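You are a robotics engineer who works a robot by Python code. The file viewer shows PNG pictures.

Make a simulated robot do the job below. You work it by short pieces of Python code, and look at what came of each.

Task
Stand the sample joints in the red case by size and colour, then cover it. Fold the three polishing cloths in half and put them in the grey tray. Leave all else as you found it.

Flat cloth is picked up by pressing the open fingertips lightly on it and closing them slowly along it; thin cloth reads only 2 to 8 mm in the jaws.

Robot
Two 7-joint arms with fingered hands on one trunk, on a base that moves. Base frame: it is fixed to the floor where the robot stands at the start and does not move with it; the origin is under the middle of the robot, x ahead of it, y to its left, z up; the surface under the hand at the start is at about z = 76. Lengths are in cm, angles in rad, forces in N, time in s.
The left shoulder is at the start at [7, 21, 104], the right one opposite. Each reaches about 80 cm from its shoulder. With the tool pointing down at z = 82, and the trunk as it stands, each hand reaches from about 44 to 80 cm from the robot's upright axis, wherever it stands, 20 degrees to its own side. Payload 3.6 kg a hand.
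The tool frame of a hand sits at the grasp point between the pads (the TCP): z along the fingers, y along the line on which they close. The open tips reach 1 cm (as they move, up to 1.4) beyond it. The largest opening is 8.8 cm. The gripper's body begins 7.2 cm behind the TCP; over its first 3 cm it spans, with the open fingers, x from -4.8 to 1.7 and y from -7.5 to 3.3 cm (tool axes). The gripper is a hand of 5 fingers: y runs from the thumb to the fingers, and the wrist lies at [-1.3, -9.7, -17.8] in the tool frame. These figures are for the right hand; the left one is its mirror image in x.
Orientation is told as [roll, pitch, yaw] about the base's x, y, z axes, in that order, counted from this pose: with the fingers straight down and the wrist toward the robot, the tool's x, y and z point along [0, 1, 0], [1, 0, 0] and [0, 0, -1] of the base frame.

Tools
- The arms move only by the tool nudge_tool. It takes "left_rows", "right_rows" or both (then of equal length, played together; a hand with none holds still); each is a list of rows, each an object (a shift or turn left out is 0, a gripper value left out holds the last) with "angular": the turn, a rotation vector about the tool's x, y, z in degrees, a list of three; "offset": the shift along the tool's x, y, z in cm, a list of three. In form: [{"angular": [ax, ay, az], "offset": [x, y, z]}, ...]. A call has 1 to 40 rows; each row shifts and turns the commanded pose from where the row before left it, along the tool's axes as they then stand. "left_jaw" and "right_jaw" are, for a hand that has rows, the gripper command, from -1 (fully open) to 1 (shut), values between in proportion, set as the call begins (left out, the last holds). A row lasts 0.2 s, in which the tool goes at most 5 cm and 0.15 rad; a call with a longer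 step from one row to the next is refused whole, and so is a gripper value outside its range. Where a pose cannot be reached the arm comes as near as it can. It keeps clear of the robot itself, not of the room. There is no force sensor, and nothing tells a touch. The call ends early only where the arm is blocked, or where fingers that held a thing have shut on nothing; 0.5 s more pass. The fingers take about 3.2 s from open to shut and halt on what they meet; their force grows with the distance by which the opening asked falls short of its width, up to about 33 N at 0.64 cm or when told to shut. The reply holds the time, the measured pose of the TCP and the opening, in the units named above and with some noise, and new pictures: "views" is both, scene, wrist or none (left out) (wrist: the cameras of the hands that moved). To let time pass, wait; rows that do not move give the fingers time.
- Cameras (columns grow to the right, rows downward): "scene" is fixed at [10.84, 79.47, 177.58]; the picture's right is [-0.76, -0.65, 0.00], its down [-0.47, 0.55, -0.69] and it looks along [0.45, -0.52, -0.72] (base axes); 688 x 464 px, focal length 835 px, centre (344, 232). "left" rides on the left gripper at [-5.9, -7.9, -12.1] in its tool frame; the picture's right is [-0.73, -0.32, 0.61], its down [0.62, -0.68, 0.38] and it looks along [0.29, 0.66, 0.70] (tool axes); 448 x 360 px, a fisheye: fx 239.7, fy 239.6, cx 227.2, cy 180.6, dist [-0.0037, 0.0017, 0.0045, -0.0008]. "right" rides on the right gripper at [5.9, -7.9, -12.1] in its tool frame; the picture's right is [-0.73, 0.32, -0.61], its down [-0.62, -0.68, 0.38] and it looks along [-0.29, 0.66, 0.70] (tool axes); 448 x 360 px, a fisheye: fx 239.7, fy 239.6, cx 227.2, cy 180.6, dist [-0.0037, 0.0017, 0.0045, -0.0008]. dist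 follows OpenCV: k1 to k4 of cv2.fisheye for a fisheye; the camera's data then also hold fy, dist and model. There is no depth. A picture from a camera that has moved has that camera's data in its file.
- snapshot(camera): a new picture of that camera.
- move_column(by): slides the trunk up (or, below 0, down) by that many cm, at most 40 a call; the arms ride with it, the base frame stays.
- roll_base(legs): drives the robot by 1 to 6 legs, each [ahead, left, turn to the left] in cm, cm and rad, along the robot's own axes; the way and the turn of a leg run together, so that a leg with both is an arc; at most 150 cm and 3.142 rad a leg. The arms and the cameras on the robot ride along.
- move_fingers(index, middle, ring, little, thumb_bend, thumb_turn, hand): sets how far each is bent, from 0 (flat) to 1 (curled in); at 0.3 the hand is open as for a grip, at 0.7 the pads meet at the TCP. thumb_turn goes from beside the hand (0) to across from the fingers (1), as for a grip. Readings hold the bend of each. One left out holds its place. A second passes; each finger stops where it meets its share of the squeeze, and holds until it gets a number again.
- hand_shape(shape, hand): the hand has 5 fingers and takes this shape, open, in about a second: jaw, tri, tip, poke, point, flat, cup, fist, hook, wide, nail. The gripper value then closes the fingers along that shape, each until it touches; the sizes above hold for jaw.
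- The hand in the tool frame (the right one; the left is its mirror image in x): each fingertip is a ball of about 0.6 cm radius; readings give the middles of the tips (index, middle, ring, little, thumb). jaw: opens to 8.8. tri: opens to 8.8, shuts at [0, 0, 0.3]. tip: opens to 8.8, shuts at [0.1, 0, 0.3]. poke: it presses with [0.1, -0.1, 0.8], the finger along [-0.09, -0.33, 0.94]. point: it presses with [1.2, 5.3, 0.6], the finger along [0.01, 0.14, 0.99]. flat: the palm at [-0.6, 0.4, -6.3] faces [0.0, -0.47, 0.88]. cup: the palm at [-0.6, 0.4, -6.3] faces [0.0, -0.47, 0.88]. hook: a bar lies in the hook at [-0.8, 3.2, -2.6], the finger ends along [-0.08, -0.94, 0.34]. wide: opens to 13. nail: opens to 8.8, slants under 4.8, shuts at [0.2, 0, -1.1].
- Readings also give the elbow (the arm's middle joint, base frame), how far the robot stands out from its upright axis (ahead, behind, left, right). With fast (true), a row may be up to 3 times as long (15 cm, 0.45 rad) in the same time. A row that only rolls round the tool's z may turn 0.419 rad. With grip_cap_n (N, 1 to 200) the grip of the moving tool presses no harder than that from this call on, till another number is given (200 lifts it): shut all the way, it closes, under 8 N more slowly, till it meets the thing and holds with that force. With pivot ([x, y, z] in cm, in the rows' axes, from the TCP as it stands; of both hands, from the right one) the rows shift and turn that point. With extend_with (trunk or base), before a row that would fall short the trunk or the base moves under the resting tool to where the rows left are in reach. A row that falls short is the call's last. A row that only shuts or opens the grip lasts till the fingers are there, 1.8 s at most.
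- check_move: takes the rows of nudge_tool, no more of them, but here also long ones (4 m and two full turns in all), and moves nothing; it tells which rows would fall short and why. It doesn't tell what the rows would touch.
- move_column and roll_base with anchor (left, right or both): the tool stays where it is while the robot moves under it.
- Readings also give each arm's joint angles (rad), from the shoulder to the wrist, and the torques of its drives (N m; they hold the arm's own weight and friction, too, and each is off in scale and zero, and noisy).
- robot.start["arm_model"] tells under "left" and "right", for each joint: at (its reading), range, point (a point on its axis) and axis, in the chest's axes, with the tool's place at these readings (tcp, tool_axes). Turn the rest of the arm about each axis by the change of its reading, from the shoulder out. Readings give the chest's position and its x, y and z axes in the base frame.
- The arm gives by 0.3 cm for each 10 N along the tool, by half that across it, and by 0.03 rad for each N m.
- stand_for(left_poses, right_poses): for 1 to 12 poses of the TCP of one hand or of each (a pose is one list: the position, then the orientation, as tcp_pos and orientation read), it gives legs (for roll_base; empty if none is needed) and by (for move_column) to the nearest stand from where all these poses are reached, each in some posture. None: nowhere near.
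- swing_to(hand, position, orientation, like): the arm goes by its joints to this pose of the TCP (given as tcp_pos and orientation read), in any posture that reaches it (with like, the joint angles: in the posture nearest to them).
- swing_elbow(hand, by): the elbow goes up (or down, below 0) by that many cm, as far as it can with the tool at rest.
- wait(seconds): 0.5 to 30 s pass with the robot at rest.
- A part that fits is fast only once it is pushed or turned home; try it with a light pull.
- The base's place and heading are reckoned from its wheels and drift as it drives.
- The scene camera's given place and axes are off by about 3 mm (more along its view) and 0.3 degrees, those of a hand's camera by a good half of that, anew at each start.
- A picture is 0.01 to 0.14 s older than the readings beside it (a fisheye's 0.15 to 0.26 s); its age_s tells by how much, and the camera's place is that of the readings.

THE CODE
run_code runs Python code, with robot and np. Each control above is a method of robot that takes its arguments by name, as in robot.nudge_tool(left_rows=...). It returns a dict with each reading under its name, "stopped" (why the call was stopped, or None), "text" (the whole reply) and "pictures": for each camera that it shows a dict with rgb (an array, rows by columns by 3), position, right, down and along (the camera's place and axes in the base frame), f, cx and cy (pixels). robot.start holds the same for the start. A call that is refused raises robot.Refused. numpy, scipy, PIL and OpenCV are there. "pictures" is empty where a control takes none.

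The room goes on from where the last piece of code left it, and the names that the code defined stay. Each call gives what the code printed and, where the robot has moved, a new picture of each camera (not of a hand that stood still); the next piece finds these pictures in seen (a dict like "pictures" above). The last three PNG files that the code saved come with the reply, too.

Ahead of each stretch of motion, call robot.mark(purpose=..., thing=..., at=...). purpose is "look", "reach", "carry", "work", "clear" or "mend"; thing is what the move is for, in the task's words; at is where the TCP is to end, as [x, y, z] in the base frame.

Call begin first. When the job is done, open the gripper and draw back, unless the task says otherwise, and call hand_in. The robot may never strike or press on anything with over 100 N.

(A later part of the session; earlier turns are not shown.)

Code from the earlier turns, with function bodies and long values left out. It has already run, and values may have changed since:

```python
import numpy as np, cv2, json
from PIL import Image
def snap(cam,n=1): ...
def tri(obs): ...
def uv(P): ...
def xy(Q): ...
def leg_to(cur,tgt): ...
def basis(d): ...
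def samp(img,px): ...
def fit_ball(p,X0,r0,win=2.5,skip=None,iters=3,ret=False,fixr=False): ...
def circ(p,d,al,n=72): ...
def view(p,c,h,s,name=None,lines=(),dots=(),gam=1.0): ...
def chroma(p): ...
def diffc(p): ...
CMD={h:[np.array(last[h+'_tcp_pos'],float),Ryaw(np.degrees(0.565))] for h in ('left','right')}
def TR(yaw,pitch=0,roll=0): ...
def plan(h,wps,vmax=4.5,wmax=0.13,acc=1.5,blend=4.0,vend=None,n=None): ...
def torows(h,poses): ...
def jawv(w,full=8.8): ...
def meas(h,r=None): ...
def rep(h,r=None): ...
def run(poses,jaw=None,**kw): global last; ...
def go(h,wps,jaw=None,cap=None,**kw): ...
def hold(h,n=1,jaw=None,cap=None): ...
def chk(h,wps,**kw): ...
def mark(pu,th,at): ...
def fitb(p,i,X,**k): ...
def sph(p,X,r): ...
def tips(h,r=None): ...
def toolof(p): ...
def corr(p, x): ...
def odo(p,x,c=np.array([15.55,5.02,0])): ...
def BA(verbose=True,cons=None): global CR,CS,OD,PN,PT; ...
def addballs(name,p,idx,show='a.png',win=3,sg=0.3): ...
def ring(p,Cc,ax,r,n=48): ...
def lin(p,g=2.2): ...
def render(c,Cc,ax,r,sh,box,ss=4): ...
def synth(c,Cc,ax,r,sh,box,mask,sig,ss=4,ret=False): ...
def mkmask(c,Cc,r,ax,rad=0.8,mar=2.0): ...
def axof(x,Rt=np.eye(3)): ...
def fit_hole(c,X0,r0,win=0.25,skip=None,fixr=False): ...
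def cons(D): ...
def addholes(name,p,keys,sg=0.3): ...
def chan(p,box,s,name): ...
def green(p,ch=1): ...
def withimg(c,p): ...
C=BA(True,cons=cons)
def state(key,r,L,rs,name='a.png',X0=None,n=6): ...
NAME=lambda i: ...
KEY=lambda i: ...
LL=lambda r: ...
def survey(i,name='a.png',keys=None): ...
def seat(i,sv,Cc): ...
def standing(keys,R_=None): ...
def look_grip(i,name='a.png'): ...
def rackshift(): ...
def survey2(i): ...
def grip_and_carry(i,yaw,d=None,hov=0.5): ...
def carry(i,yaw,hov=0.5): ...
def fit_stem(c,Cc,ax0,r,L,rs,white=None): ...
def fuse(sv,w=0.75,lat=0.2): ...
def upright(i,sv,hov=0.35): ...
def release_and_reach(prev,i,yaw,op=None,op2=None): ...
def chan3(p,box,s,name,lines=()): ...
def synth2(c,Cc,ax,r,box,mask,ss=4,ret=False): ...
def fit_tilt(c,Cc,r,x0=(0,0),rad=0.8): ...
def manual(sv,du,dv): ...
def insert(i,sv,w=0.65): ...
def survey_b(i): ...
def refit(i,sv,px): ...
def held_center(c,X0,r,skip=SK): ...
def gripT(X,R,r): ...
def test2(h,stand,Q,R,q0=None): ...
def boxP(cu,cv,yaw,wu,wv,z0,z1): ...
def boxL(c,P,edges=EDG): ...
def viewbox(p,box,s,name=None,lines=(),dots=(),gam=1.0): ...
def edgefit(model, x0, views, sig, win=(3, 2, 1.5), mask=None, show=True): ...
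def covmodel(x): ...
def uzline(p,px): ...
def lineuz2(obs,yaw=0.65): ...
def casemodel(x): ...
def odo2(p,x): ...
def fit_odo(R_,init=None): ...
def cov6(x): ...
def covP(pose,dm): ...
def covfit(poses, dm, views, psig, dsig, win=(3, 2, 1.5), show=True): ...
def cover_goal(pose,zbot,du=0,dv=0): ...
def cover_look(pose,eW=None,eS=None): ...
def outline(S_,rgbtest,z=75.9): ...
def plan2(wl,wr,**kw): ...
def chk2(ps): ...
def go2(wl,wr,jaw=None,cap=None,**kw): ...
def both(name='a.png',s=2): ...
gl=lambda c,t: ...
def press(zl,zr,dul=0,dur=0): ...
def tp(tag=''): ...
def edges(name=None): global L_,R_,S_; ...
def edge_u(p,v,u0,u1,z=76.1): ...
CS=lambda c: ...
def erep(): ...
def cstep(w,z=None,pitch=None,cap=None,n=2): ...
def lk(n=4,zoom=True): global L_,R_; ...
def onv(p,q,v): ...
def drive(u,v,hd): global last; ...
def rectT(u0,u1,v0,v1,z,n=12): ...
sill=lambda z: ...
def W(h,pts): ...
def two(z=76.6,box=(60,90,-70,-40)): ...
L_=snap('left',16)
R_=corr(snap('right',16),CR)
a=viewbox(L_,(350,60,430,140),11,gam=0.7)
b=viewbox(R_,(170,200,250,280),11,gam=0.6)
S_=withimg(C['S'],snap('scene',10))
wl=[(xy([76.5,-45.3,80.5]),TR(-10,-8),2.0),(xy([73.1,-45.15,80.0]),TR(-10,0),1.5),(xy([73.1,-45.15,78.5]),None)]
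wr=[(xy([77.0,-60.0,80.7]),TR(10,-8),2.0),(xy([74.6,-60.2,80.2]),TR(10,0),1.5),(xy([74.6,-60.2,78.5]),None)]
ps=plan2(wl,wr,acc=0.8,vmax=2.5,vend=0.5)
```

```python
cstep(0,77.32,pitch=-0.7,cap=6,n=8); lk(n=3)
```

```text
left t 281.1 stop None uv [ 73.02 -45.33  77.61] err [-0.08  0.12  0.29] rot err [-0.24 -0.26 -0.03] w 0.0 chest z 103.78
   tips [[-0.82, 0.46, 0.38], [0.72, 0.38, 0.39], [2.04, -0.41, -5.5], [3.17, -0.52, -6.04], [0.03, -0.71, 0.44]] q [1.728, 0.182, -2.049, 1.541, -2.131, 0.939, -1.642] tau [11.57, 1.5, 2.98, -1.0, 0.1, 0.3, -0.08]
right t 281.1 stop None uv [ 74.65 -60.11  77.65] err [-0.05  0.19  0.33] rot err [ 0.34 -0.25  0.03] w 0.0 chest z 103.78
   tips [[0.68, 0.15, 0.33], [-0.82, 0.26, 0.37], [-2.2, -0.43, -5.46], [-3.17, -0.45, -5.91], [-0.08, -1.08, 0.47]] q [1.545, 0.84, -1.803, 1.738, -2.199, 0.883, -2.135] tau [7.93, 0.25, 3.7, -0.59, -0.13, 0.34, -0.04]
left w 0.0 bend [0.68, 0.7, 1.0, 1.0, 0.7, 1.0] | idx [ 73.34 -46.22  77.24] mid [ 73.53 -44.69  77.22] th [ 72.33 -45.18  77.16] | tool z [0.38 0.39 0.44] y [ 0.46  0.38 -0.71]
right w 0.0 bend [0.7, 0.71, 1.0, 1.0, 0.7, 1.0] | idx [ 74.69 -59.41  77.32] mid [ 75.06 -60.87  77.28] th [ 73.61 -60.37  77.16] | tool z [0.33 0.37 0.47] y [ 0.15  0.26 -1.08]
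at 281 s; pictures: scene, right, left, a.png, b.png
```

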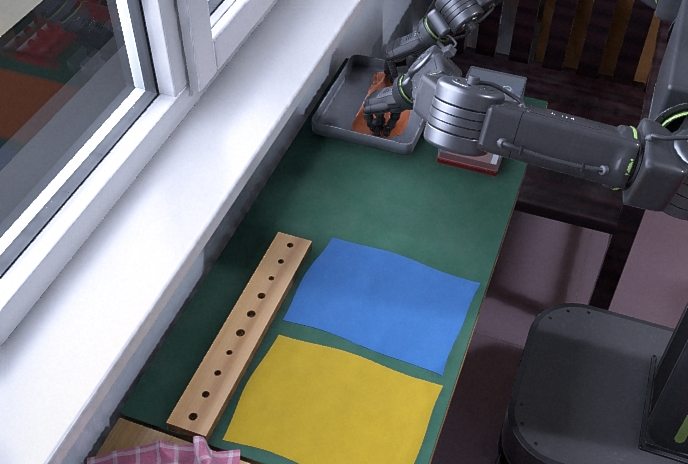

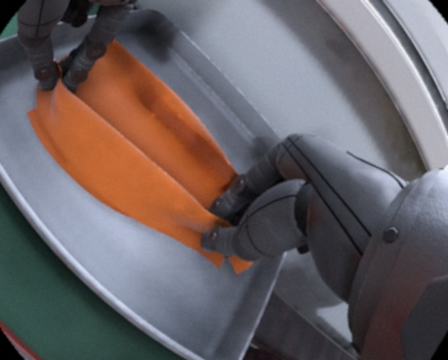

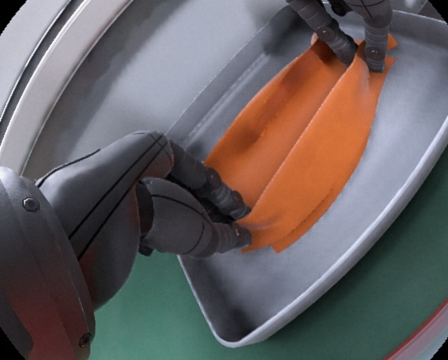

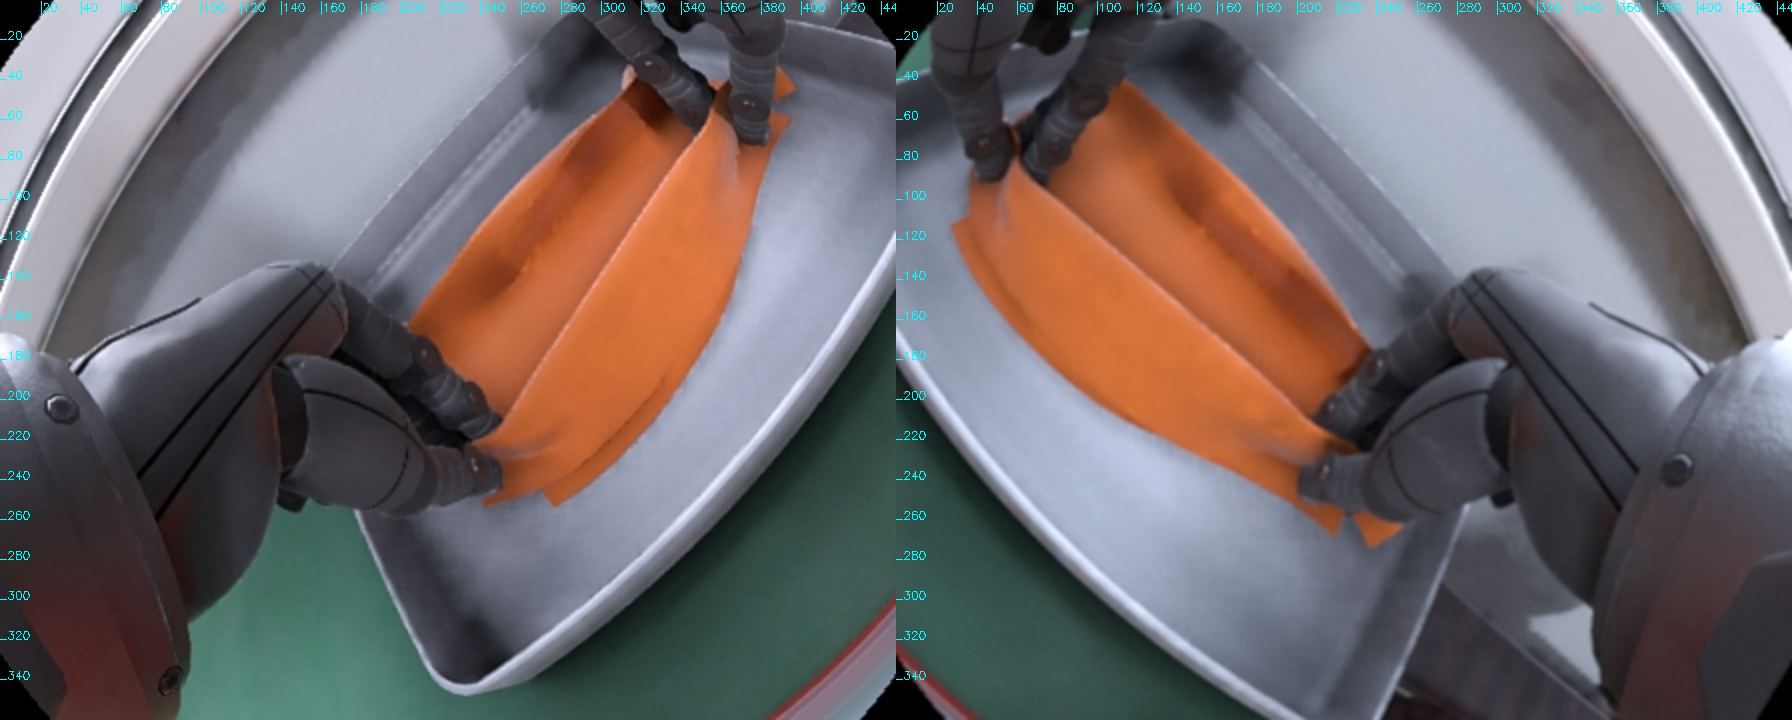

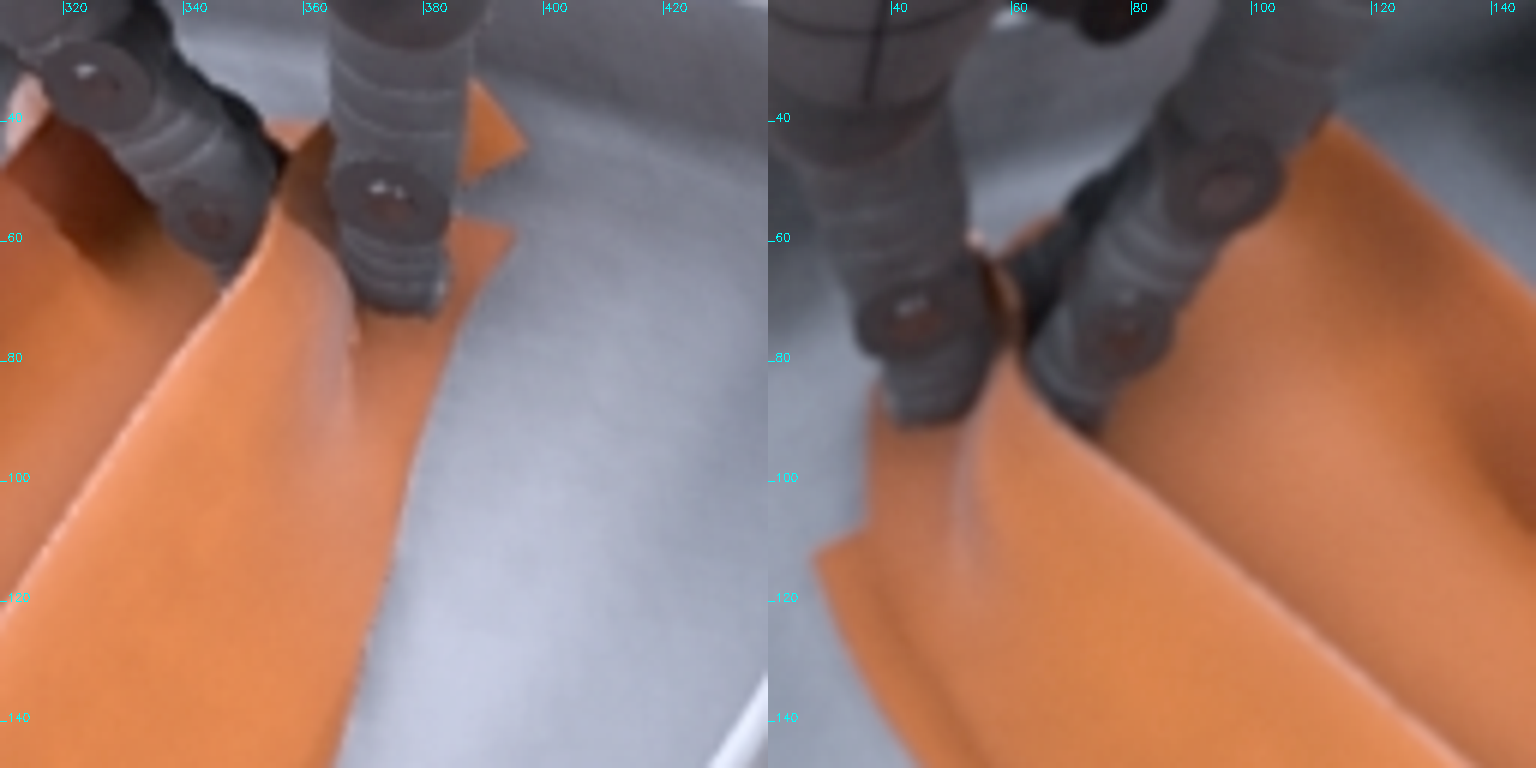

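```python
go2([(xy([73.3,-45.6,82.5]),TR(-10,-3))],[(xy([74.6,-60.35,82.5]),TR(10,-3))],acc=0.4,vmax=1.1,vend=0.7); tp('lift'); lk(n=2)
```

```text
left t 283.0 stop None uv [ 73.25 -45.41  82.57] err [-0.05  0.19  0.07] rot err [-0.03  0.19  0.03] w 0.0 chest z 103.78
   tips [[-0.82, 0.46, 0.38], [0.72, 0.38, 0.39], [2.04, -0.41, -5.5], [3.17, -0.52, -6.04], [0.03, -0.71, 0.44]] q [1.819, 0.208, -2.005, 1.595, -2.077, 0.99, -1.669] tau [15.13, 1.44, 5.06, -1.96, -0.36, 0.07, 0.02]
right t 283.0 stop None uv [ 74.51 -60.21  82.52] err [-0.09  0.14  0.02] rot err [-0.04  0.07  0.02] w 0.0 chest z 103.78
   tips [[0.65, 0.12, 0.29], [-0.82, 0.26, 0.37], [-2.2, -0.43, -5.46], [-3.17, -0.45, -5.91], [-0.06, -1.07, 0.45]] q [1.625, 0.88, -1.761, 1.808, -2.145, 0.953, -2.161] tau [10.19, -0.2, 7.13, -1.19, -0.39, -0.14, -0.06]
left w 0.0 bend [0.68, 0.7, 1.0, 1.0, 0.7, 1.0] | idx [ 73.57 -46.3   82.21] mid [ 73.76 -44.77  82.2 ] th [ 72.57 -45.26  82.1 ] | tool z [0.38 0.39 0.44] y [ 0.46  0.38 -0.71]
right w 0.0 bend [0.7, 0.71, 1.0, 1.0, 0.7, 1.0] | idx [ 74.53 -59.55  82.24] mid [ 74.93 -60.97  82.16] th [ 73.49 -60.46  82.02] | tool z [0.29 0.37 0.45] y [ 0.12  0.26 -1.07]
at 283 s; pictures: scene, right, left, a.png, b.png
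```

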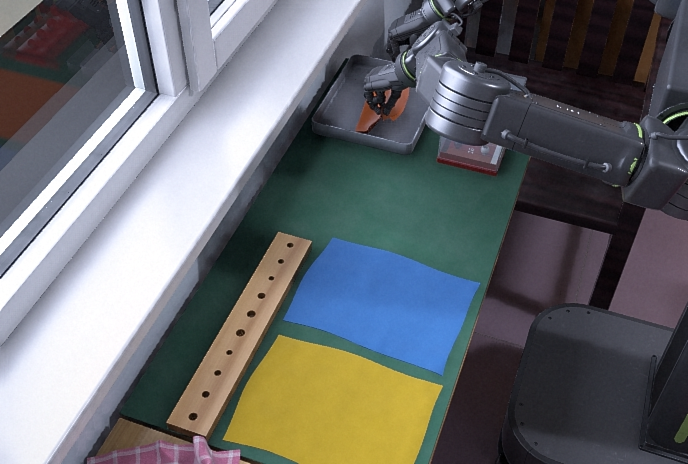

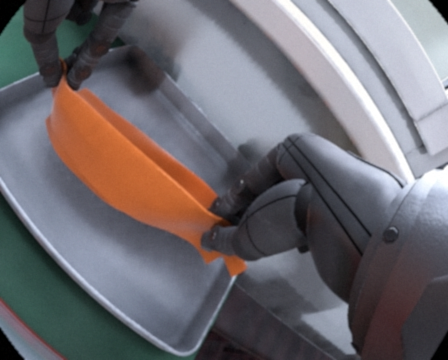

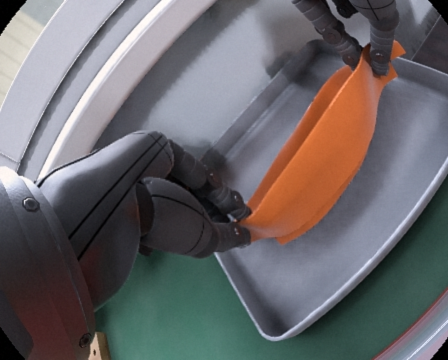

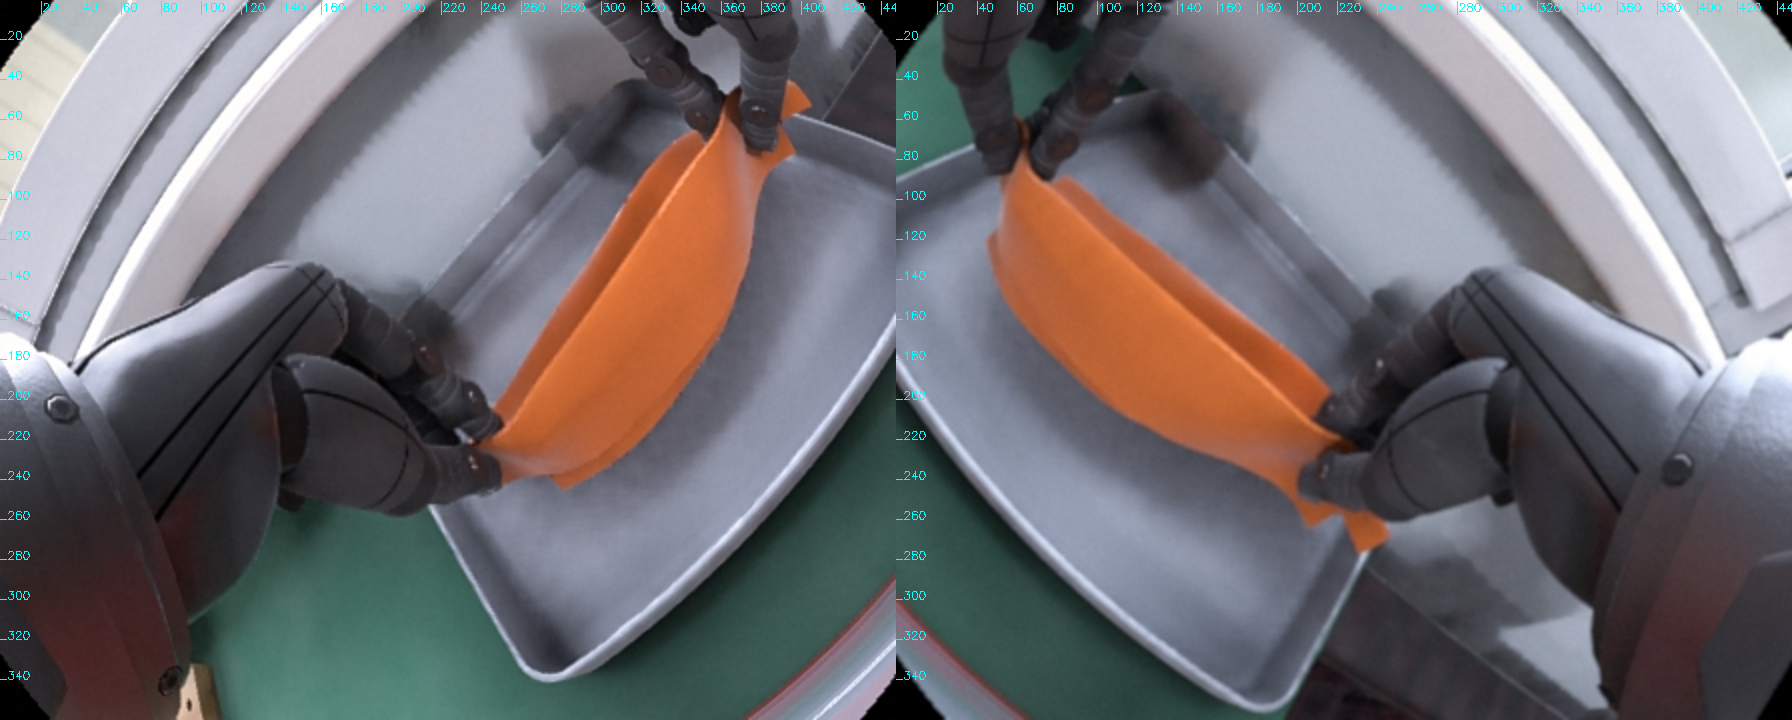

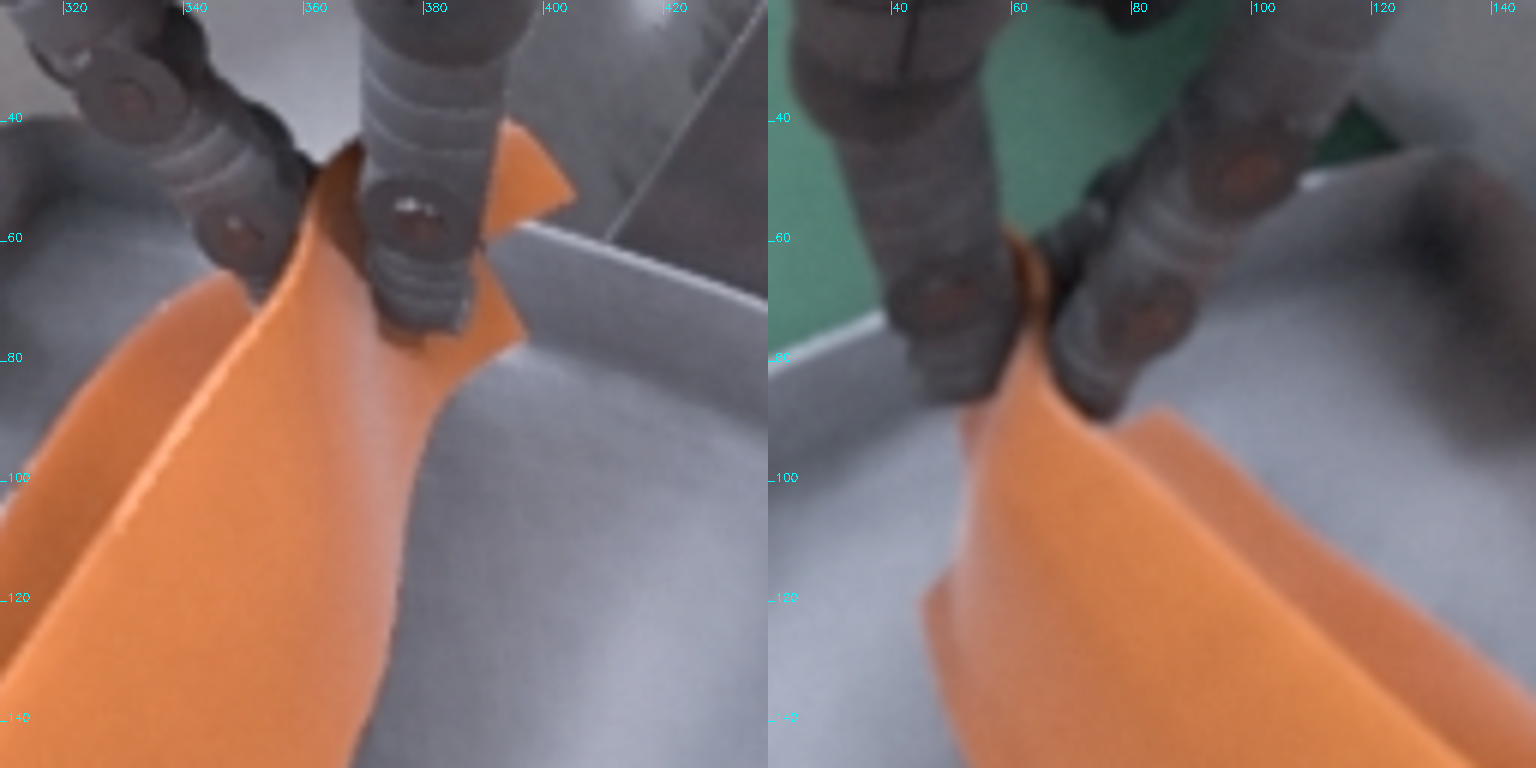

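```python
S_=withimg(C['S'],snap('scene',16)); viewbox(S_,(340,60,430,150),11,'s.png',gam=0.6)
L_=snap('left',12); R_=corr(snap('right',12),CR)
a=viewbox(L_,(210,180,320,290),8,gam=0.7); b=viewbox(R_,(180,200,290,310),8,gam=0.7)
Image.fromarray(np.hstack([a,b])).save('a.png')
for nm,ql,qr in [('bottom left corner',(283,243),(45,120)),('top right corner',(397,76),(206,263)),('bottom right corner',(405,52),(232,275))]:
    X,r=tri([(L_,ql),(R_,qr)]); print(nm,uv(X),r)
```

```text
bottom left corner [ 71.98 -46.24  78.88] [array([0.5, 0.3]), array([ 0.4, -0.4])]
top right corner [ 73.22 -61.9   80.13] [array([0.5, 0.3]), array([ 0.3, -0.5])]
bottom right corner [ 72.98 -63.36  81.61] [array([0.1, 0. ]), array([ 0. , -0.1])]
at 283 s; pictures: s.png, a.png
```

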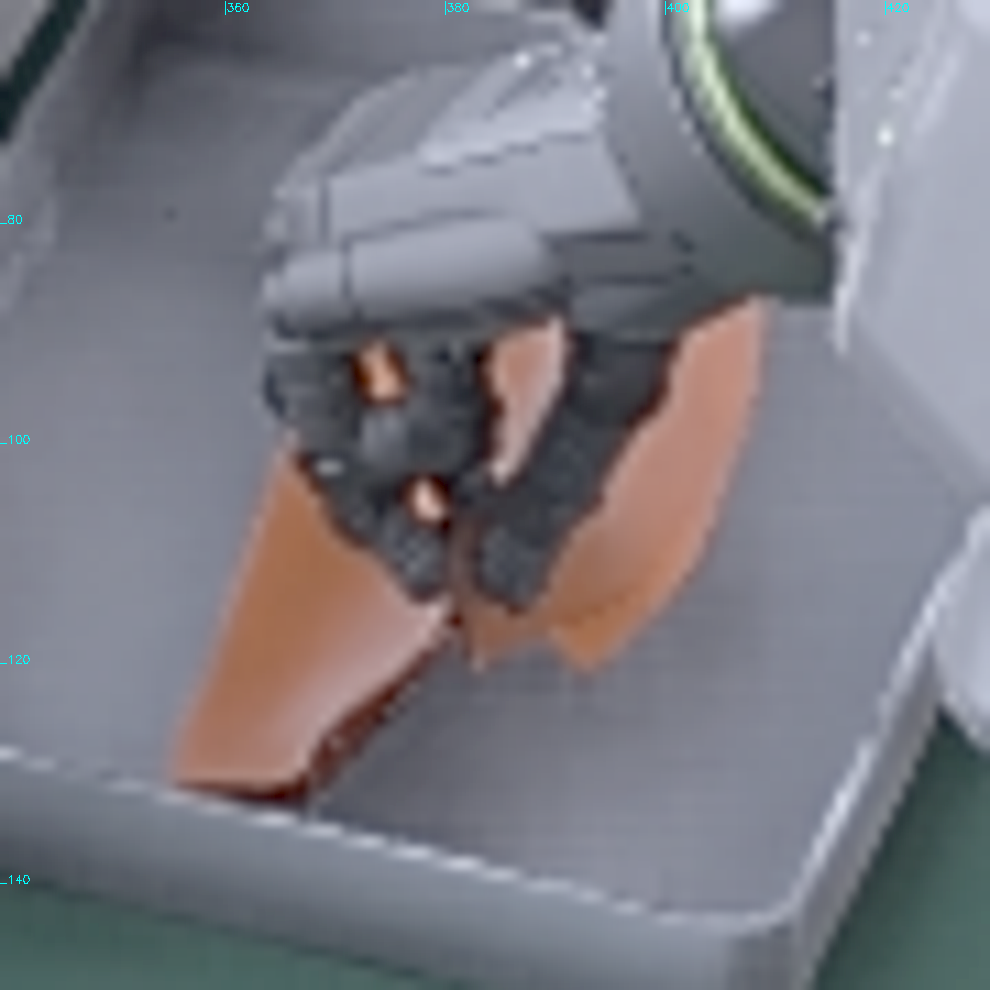

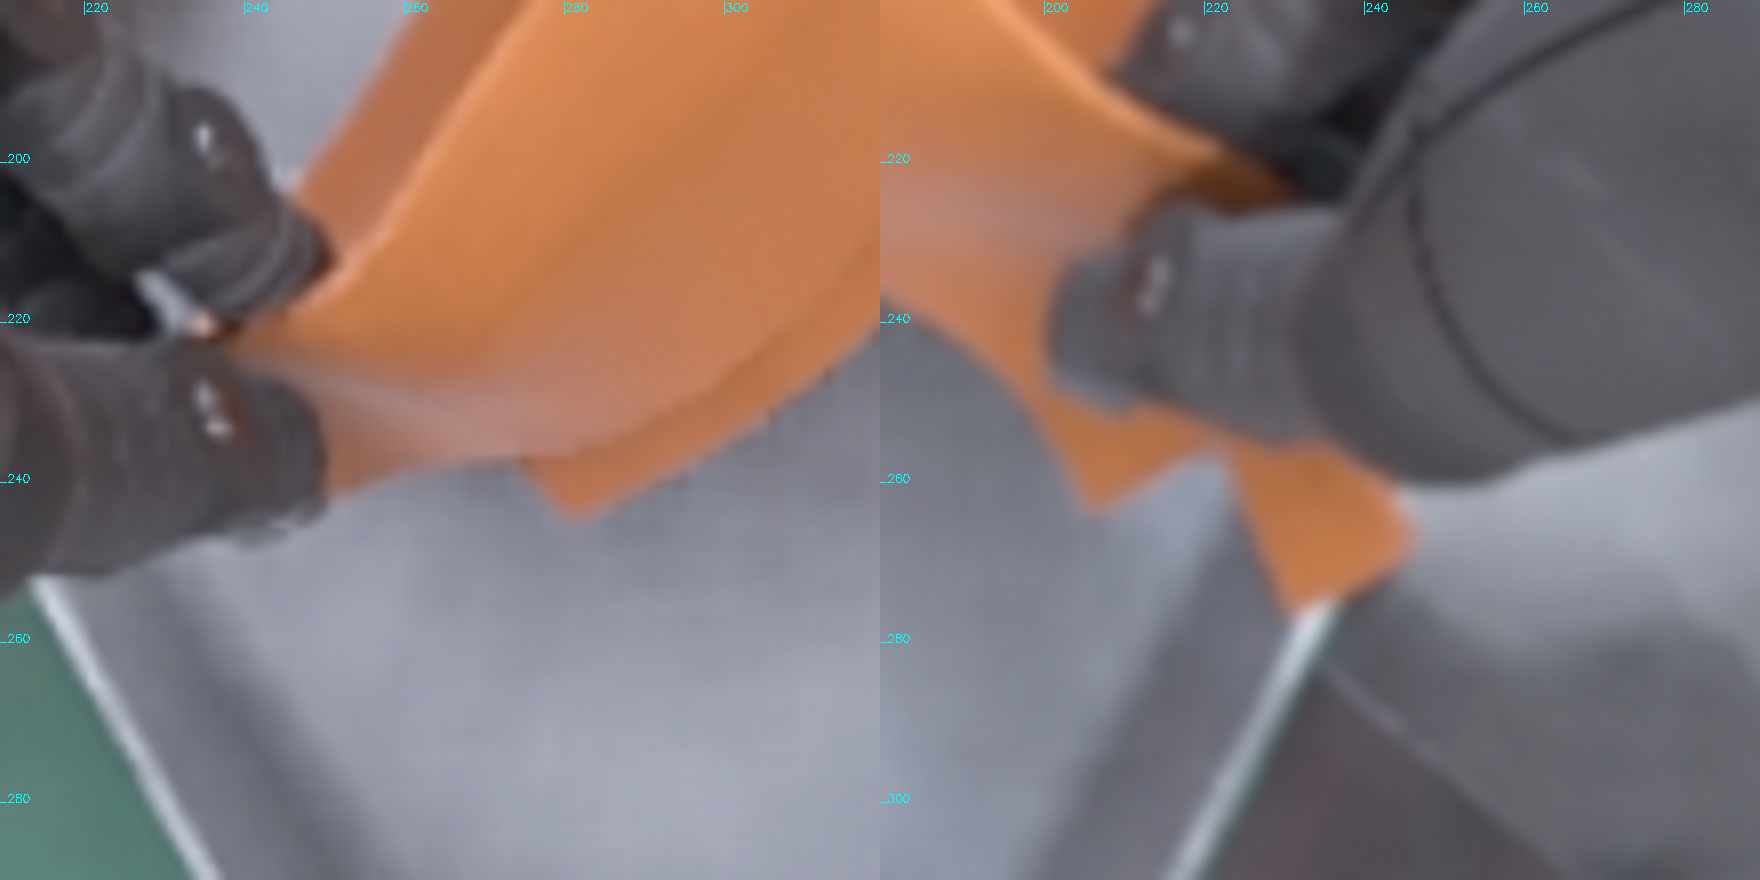

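```python
mark('mend','orange polishing cloth',xy([74.6,-60.3,77.4]))
go2([(xy([73.1,-45.55,77.6]),TR(-10,-1))],[(xy([74.6,-60.3,77.4]),TR(10,-1.5))],acc=0.6,vmax=1.4,vend=0.35); tp('down')
run({'right':[tuple(CMD['right'])]*7},jawv(4.3)); tp('spread'); lk(n=3); two(76.5)
```

```text
left t 284.9 stop None uv [ 73.06 -45.42  77.87] err [-0.04  0.13  0.27] rot err [-0.2  -0.53  0.19] w 0.0 chest z 103.94
   tips [[-0.82, 0.46, 0.38], [0.73, 0.4, 0.35], [2.04, -0.41, -5.5], [3.17, -0.52, -6.04], [0.03, -0.71, 0.44]] q [1.724, 0.182, -2.044, 1.546, -2.15, 0.948, -1.63] tau [11.58, 0.45, 3.31, -1.14, 0.09, 0.15, -0.06]
right t 284.9 stop None uv [ 74.55 -60.14  77.75] err [-0.05  0.16  0.35] rot err [ 0.04 -0.3   0.02] w 0.0 chest z 103.94
   tips [[0.65, 0.12, 0.29], [-0.82, 0.26, 0.37], [-2.2, -0.43, -5.46], [-3.17, -0.45, -5.91], [-0.05, -1.15, 0.38]] q [1.543, 0.846, -1.805, 1.752, -2.225, 0.881, -2.117] tau [8.07, -1.2, 4.26, -1.24, -0.04, -0.02, -0.04]
left w 0.0 bend [0.68, 0.7, 1.0, 1.0, 0.7, 1.0] | idx [ 73.39 -46.31  77.51] mid [ 73.59 -44.77  77.53] th [ 72.38 -45.27  77.41] | tool z [0.38 0.35 0.44] y [ 0.46  0.4  -0.71]
right w 0.0 bend [0.7, 0.71, 1.0, 1.0, 0.7, 1.0] | idx [ 74.56 -59.48  77.46] mid [ 74.96 -60.9   77.39] th [ 73.43 -60.39  77.33] | tool z [0.29 0.37 0.38] y [ 0.12  0.26 -1.15]
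right t 287.2 stop None uv [ 74.54 -60.17  77.58] err [-0.06  0.13  0.18] rot err [ 0.01 -0.25  0.02] w 4.3 chest z 103.93
   tips [[0.65, 2.75, 0.28], [-0.72, 2.81, 0.42], [-2.13, -0.62, -4.71], [-3.18, -0.72, -5.2], [0.05, -2.84, 0.28]] q [1.541, 0.845, -1.806, 1.751, -2.225, 0.88, -2.117] tau [9.05, -0.27, 5.52, -0.74, -0.08, -0.17, 0.0]
left w 0.0 bend [0.68, 0.7, 1.0, 1.0, 0.7, 1.0] | idx [ 73.38 -46.25  77.37] mid [ 73.61 -44.76  77.49] th [ 72.4  -45.26  77.37] | tool z [0.47 0.35 0.44] y [ 0.42  0.4  -0.71]
right w 4.3 bend [0.51, 0.5, 0.95, 0.96, 0.52, 1.0] | idx [ 77.15 -59.06  77.38] mid [ 77.45 -60.39  77.25] th [ 71.75 -60.62  77.21] | tool z [0.28 0.42 0.28] y [ 2.75  2.81 -2.84]
at 287 s; pictures: scene, right, left, a.png, b.png, c.png
```

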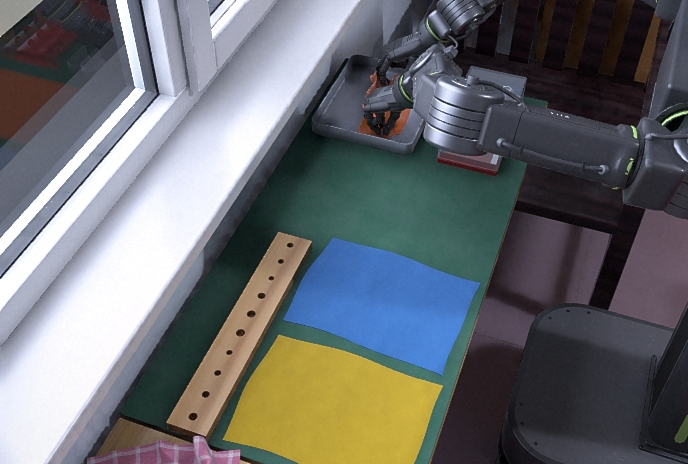

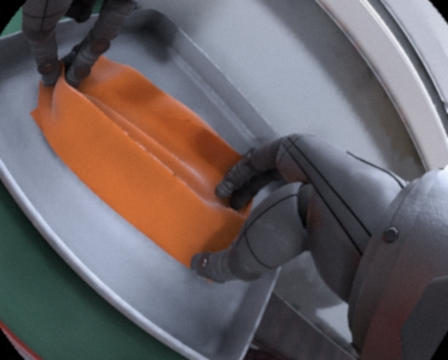

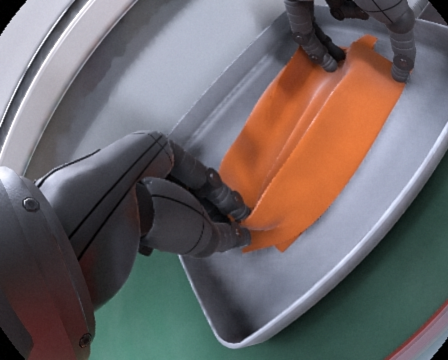

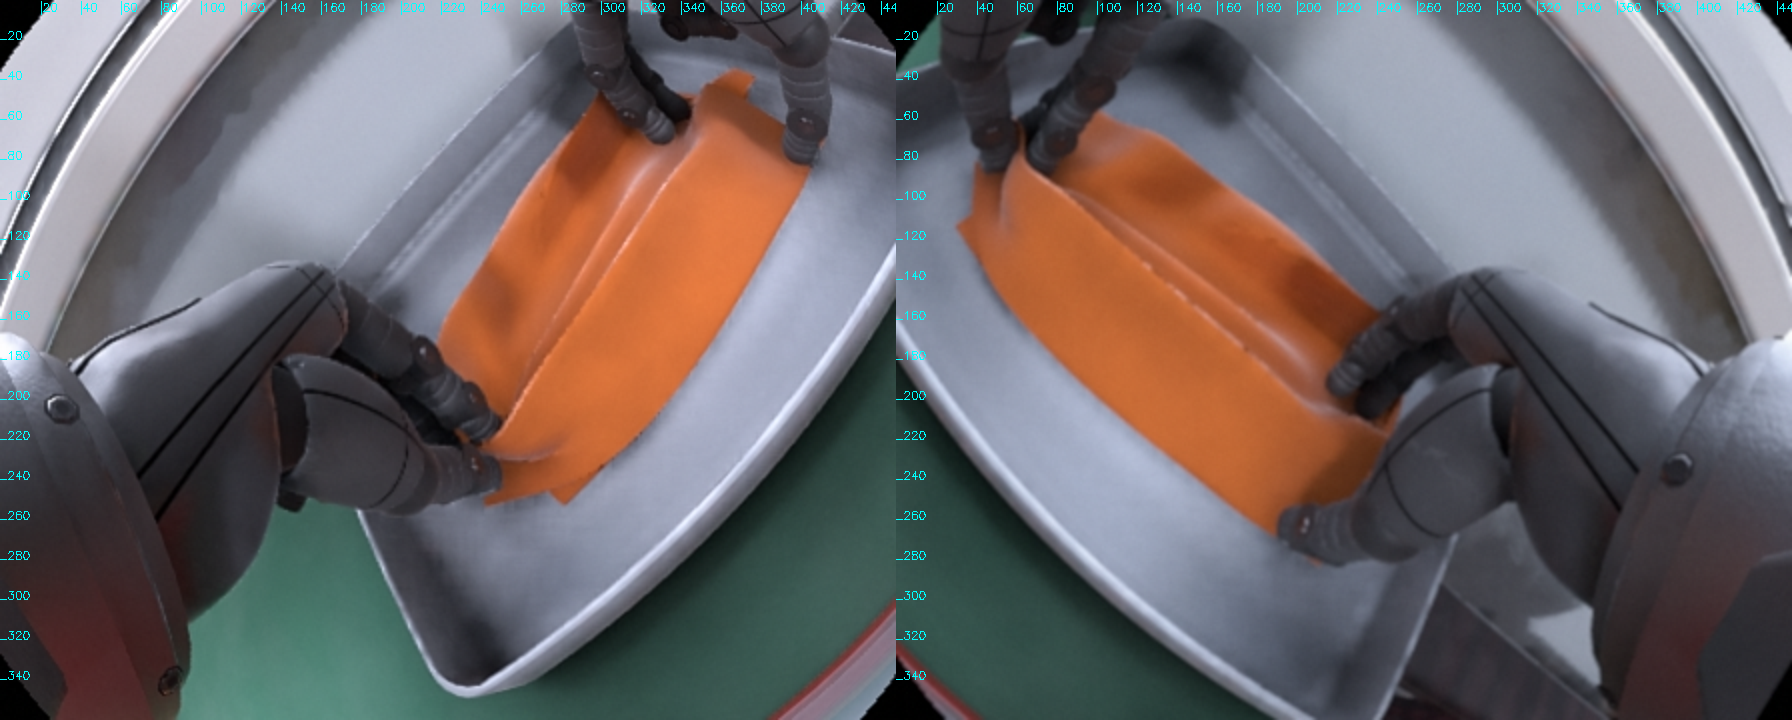

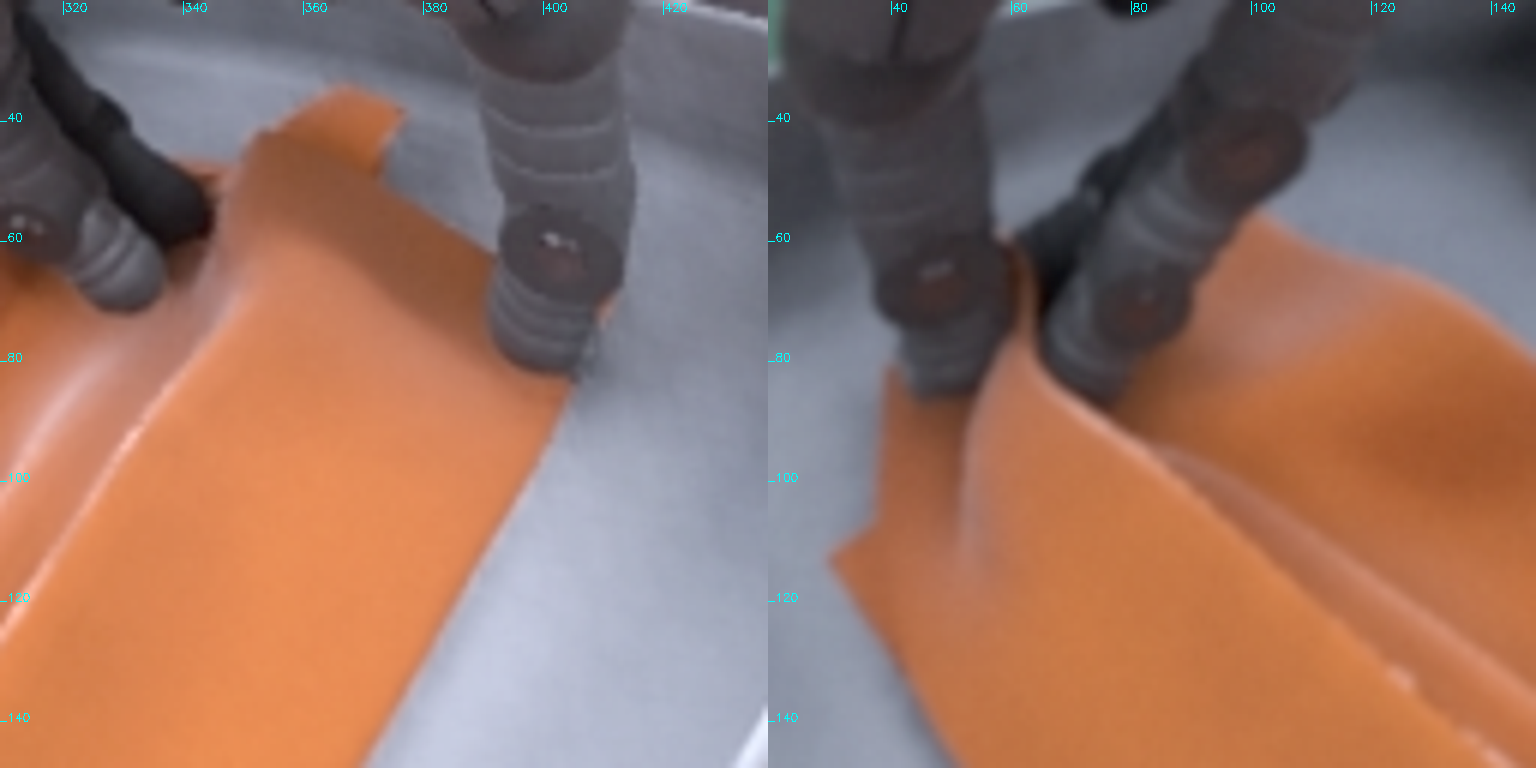

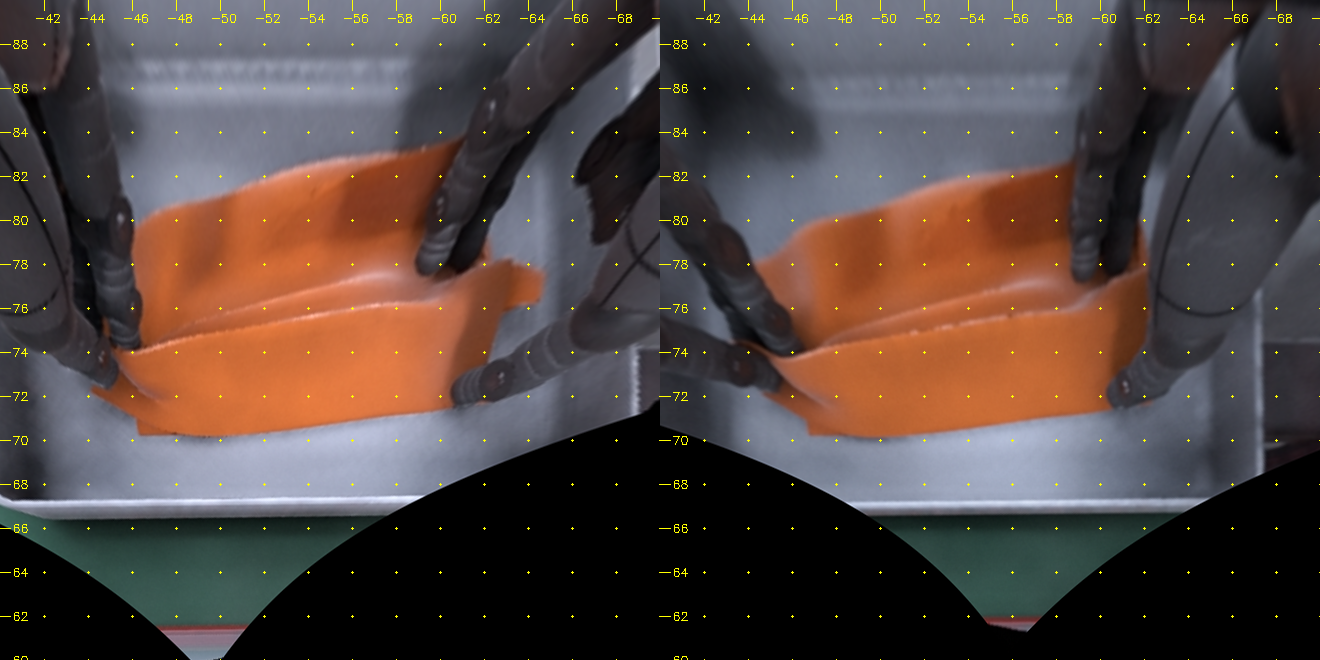

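```python
go2([(xy([73.1,-45.55,77.75]),None)],[(xy([74.6,-60.3,79.6]),None)],acc=1.0); 
go('right',[(xy([73.2,-60.6,79.7]),TR(10,0),0.4),(xy([73.2,-60.6,78.7]),None)],jaw=jawv(1.9),acc=0.35,vmax=0.5); tp('over'); lk(n=3); two(76.5)
```

```text
left t 288.2 stop None uv [ 73.07 -45.42  77.86] err [-0.03  0.13  0.11] rot err [-0.16 -0.41  0.19] w 0.0 chest z 103.92
   tips [[-0.78, 0.42, 0.47], [0.73, 0.4, 0.35], [2.04, -0.41, -5.5], [3.17, -0.52, -6.04], [0.03, -0.71, 0.44]] q [1.726, 0.183, -2.044, 1.55, -2.149, 0.951, -1.63] tau [12.79, 0.24, 4.17, -1.14, -0.13, 0.0, 0.02]
right t 288.2 stop None uv [ 74.49 -60.19  79.67] err [-0.11  0.11  0.07] rot err [ 0.05 -0.09  0.02] w 4.3 chest z 103.92
   tips [[0.65, 2.75, 0.28], [-0.71, 2.83, 0.29], [-2.13, -0.62, -4.71], [-3.18, -0.72, -5.2], [0.05, -2.84, 0.28]] q [1.58, 0.859, -1.789, 1.773, -2.176, 0.915, -2.145] tau [10.63, -0.2, 7.5, -1.0, -0.25, -0.25, -0.01]
right t 289.8 stop None uv [ 73.16 -60.5   78.8 ] err [-0.04  0.1   0.1 ] rot err [-0.15 -0.09 -0.03] w 1.93 chest z 103.93
   tips [[0.65, 1.46, 0.31], [-0.68, 1.61, 0.43], [-2.18, -0.58, -4.59], [-3.01, -0.71, -5.17], [-0.06, -1.54, 0.17]] q [1.571, 0.878, -1.798, 1.806, -2.178, 0.93, -2.136] tau [9.59, -1.45, 6.7, -0.67, -0.39, -0.44, -0.01]
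left w 0.0 bend [0.68, 0.7, 1.0, 1.0, 0.7, 1.0] | idx [ 73.36 -46.27  77.4 ] mid [ 73.59 -44.78  77.52] th [ 72.38 -45.28  77.4 ] | tool z [0.47 0.35 0.44] y [ 0.42  0.4  -0.71]
right w 1.93 bend [0.62, 0.61, 0.95, 0.96, 0.61, 1.0] | idx [ 74.49 -59.61  78.49] mid [ 74.86 -60.89  78.37] th [ 71.65 -60.83  78.63] | tool z [0.31 0.43 0.17] y [ 1.46  1.61 -1.54]
at 290 s; pictures: scene, right, a.png, b.png, c.png
```

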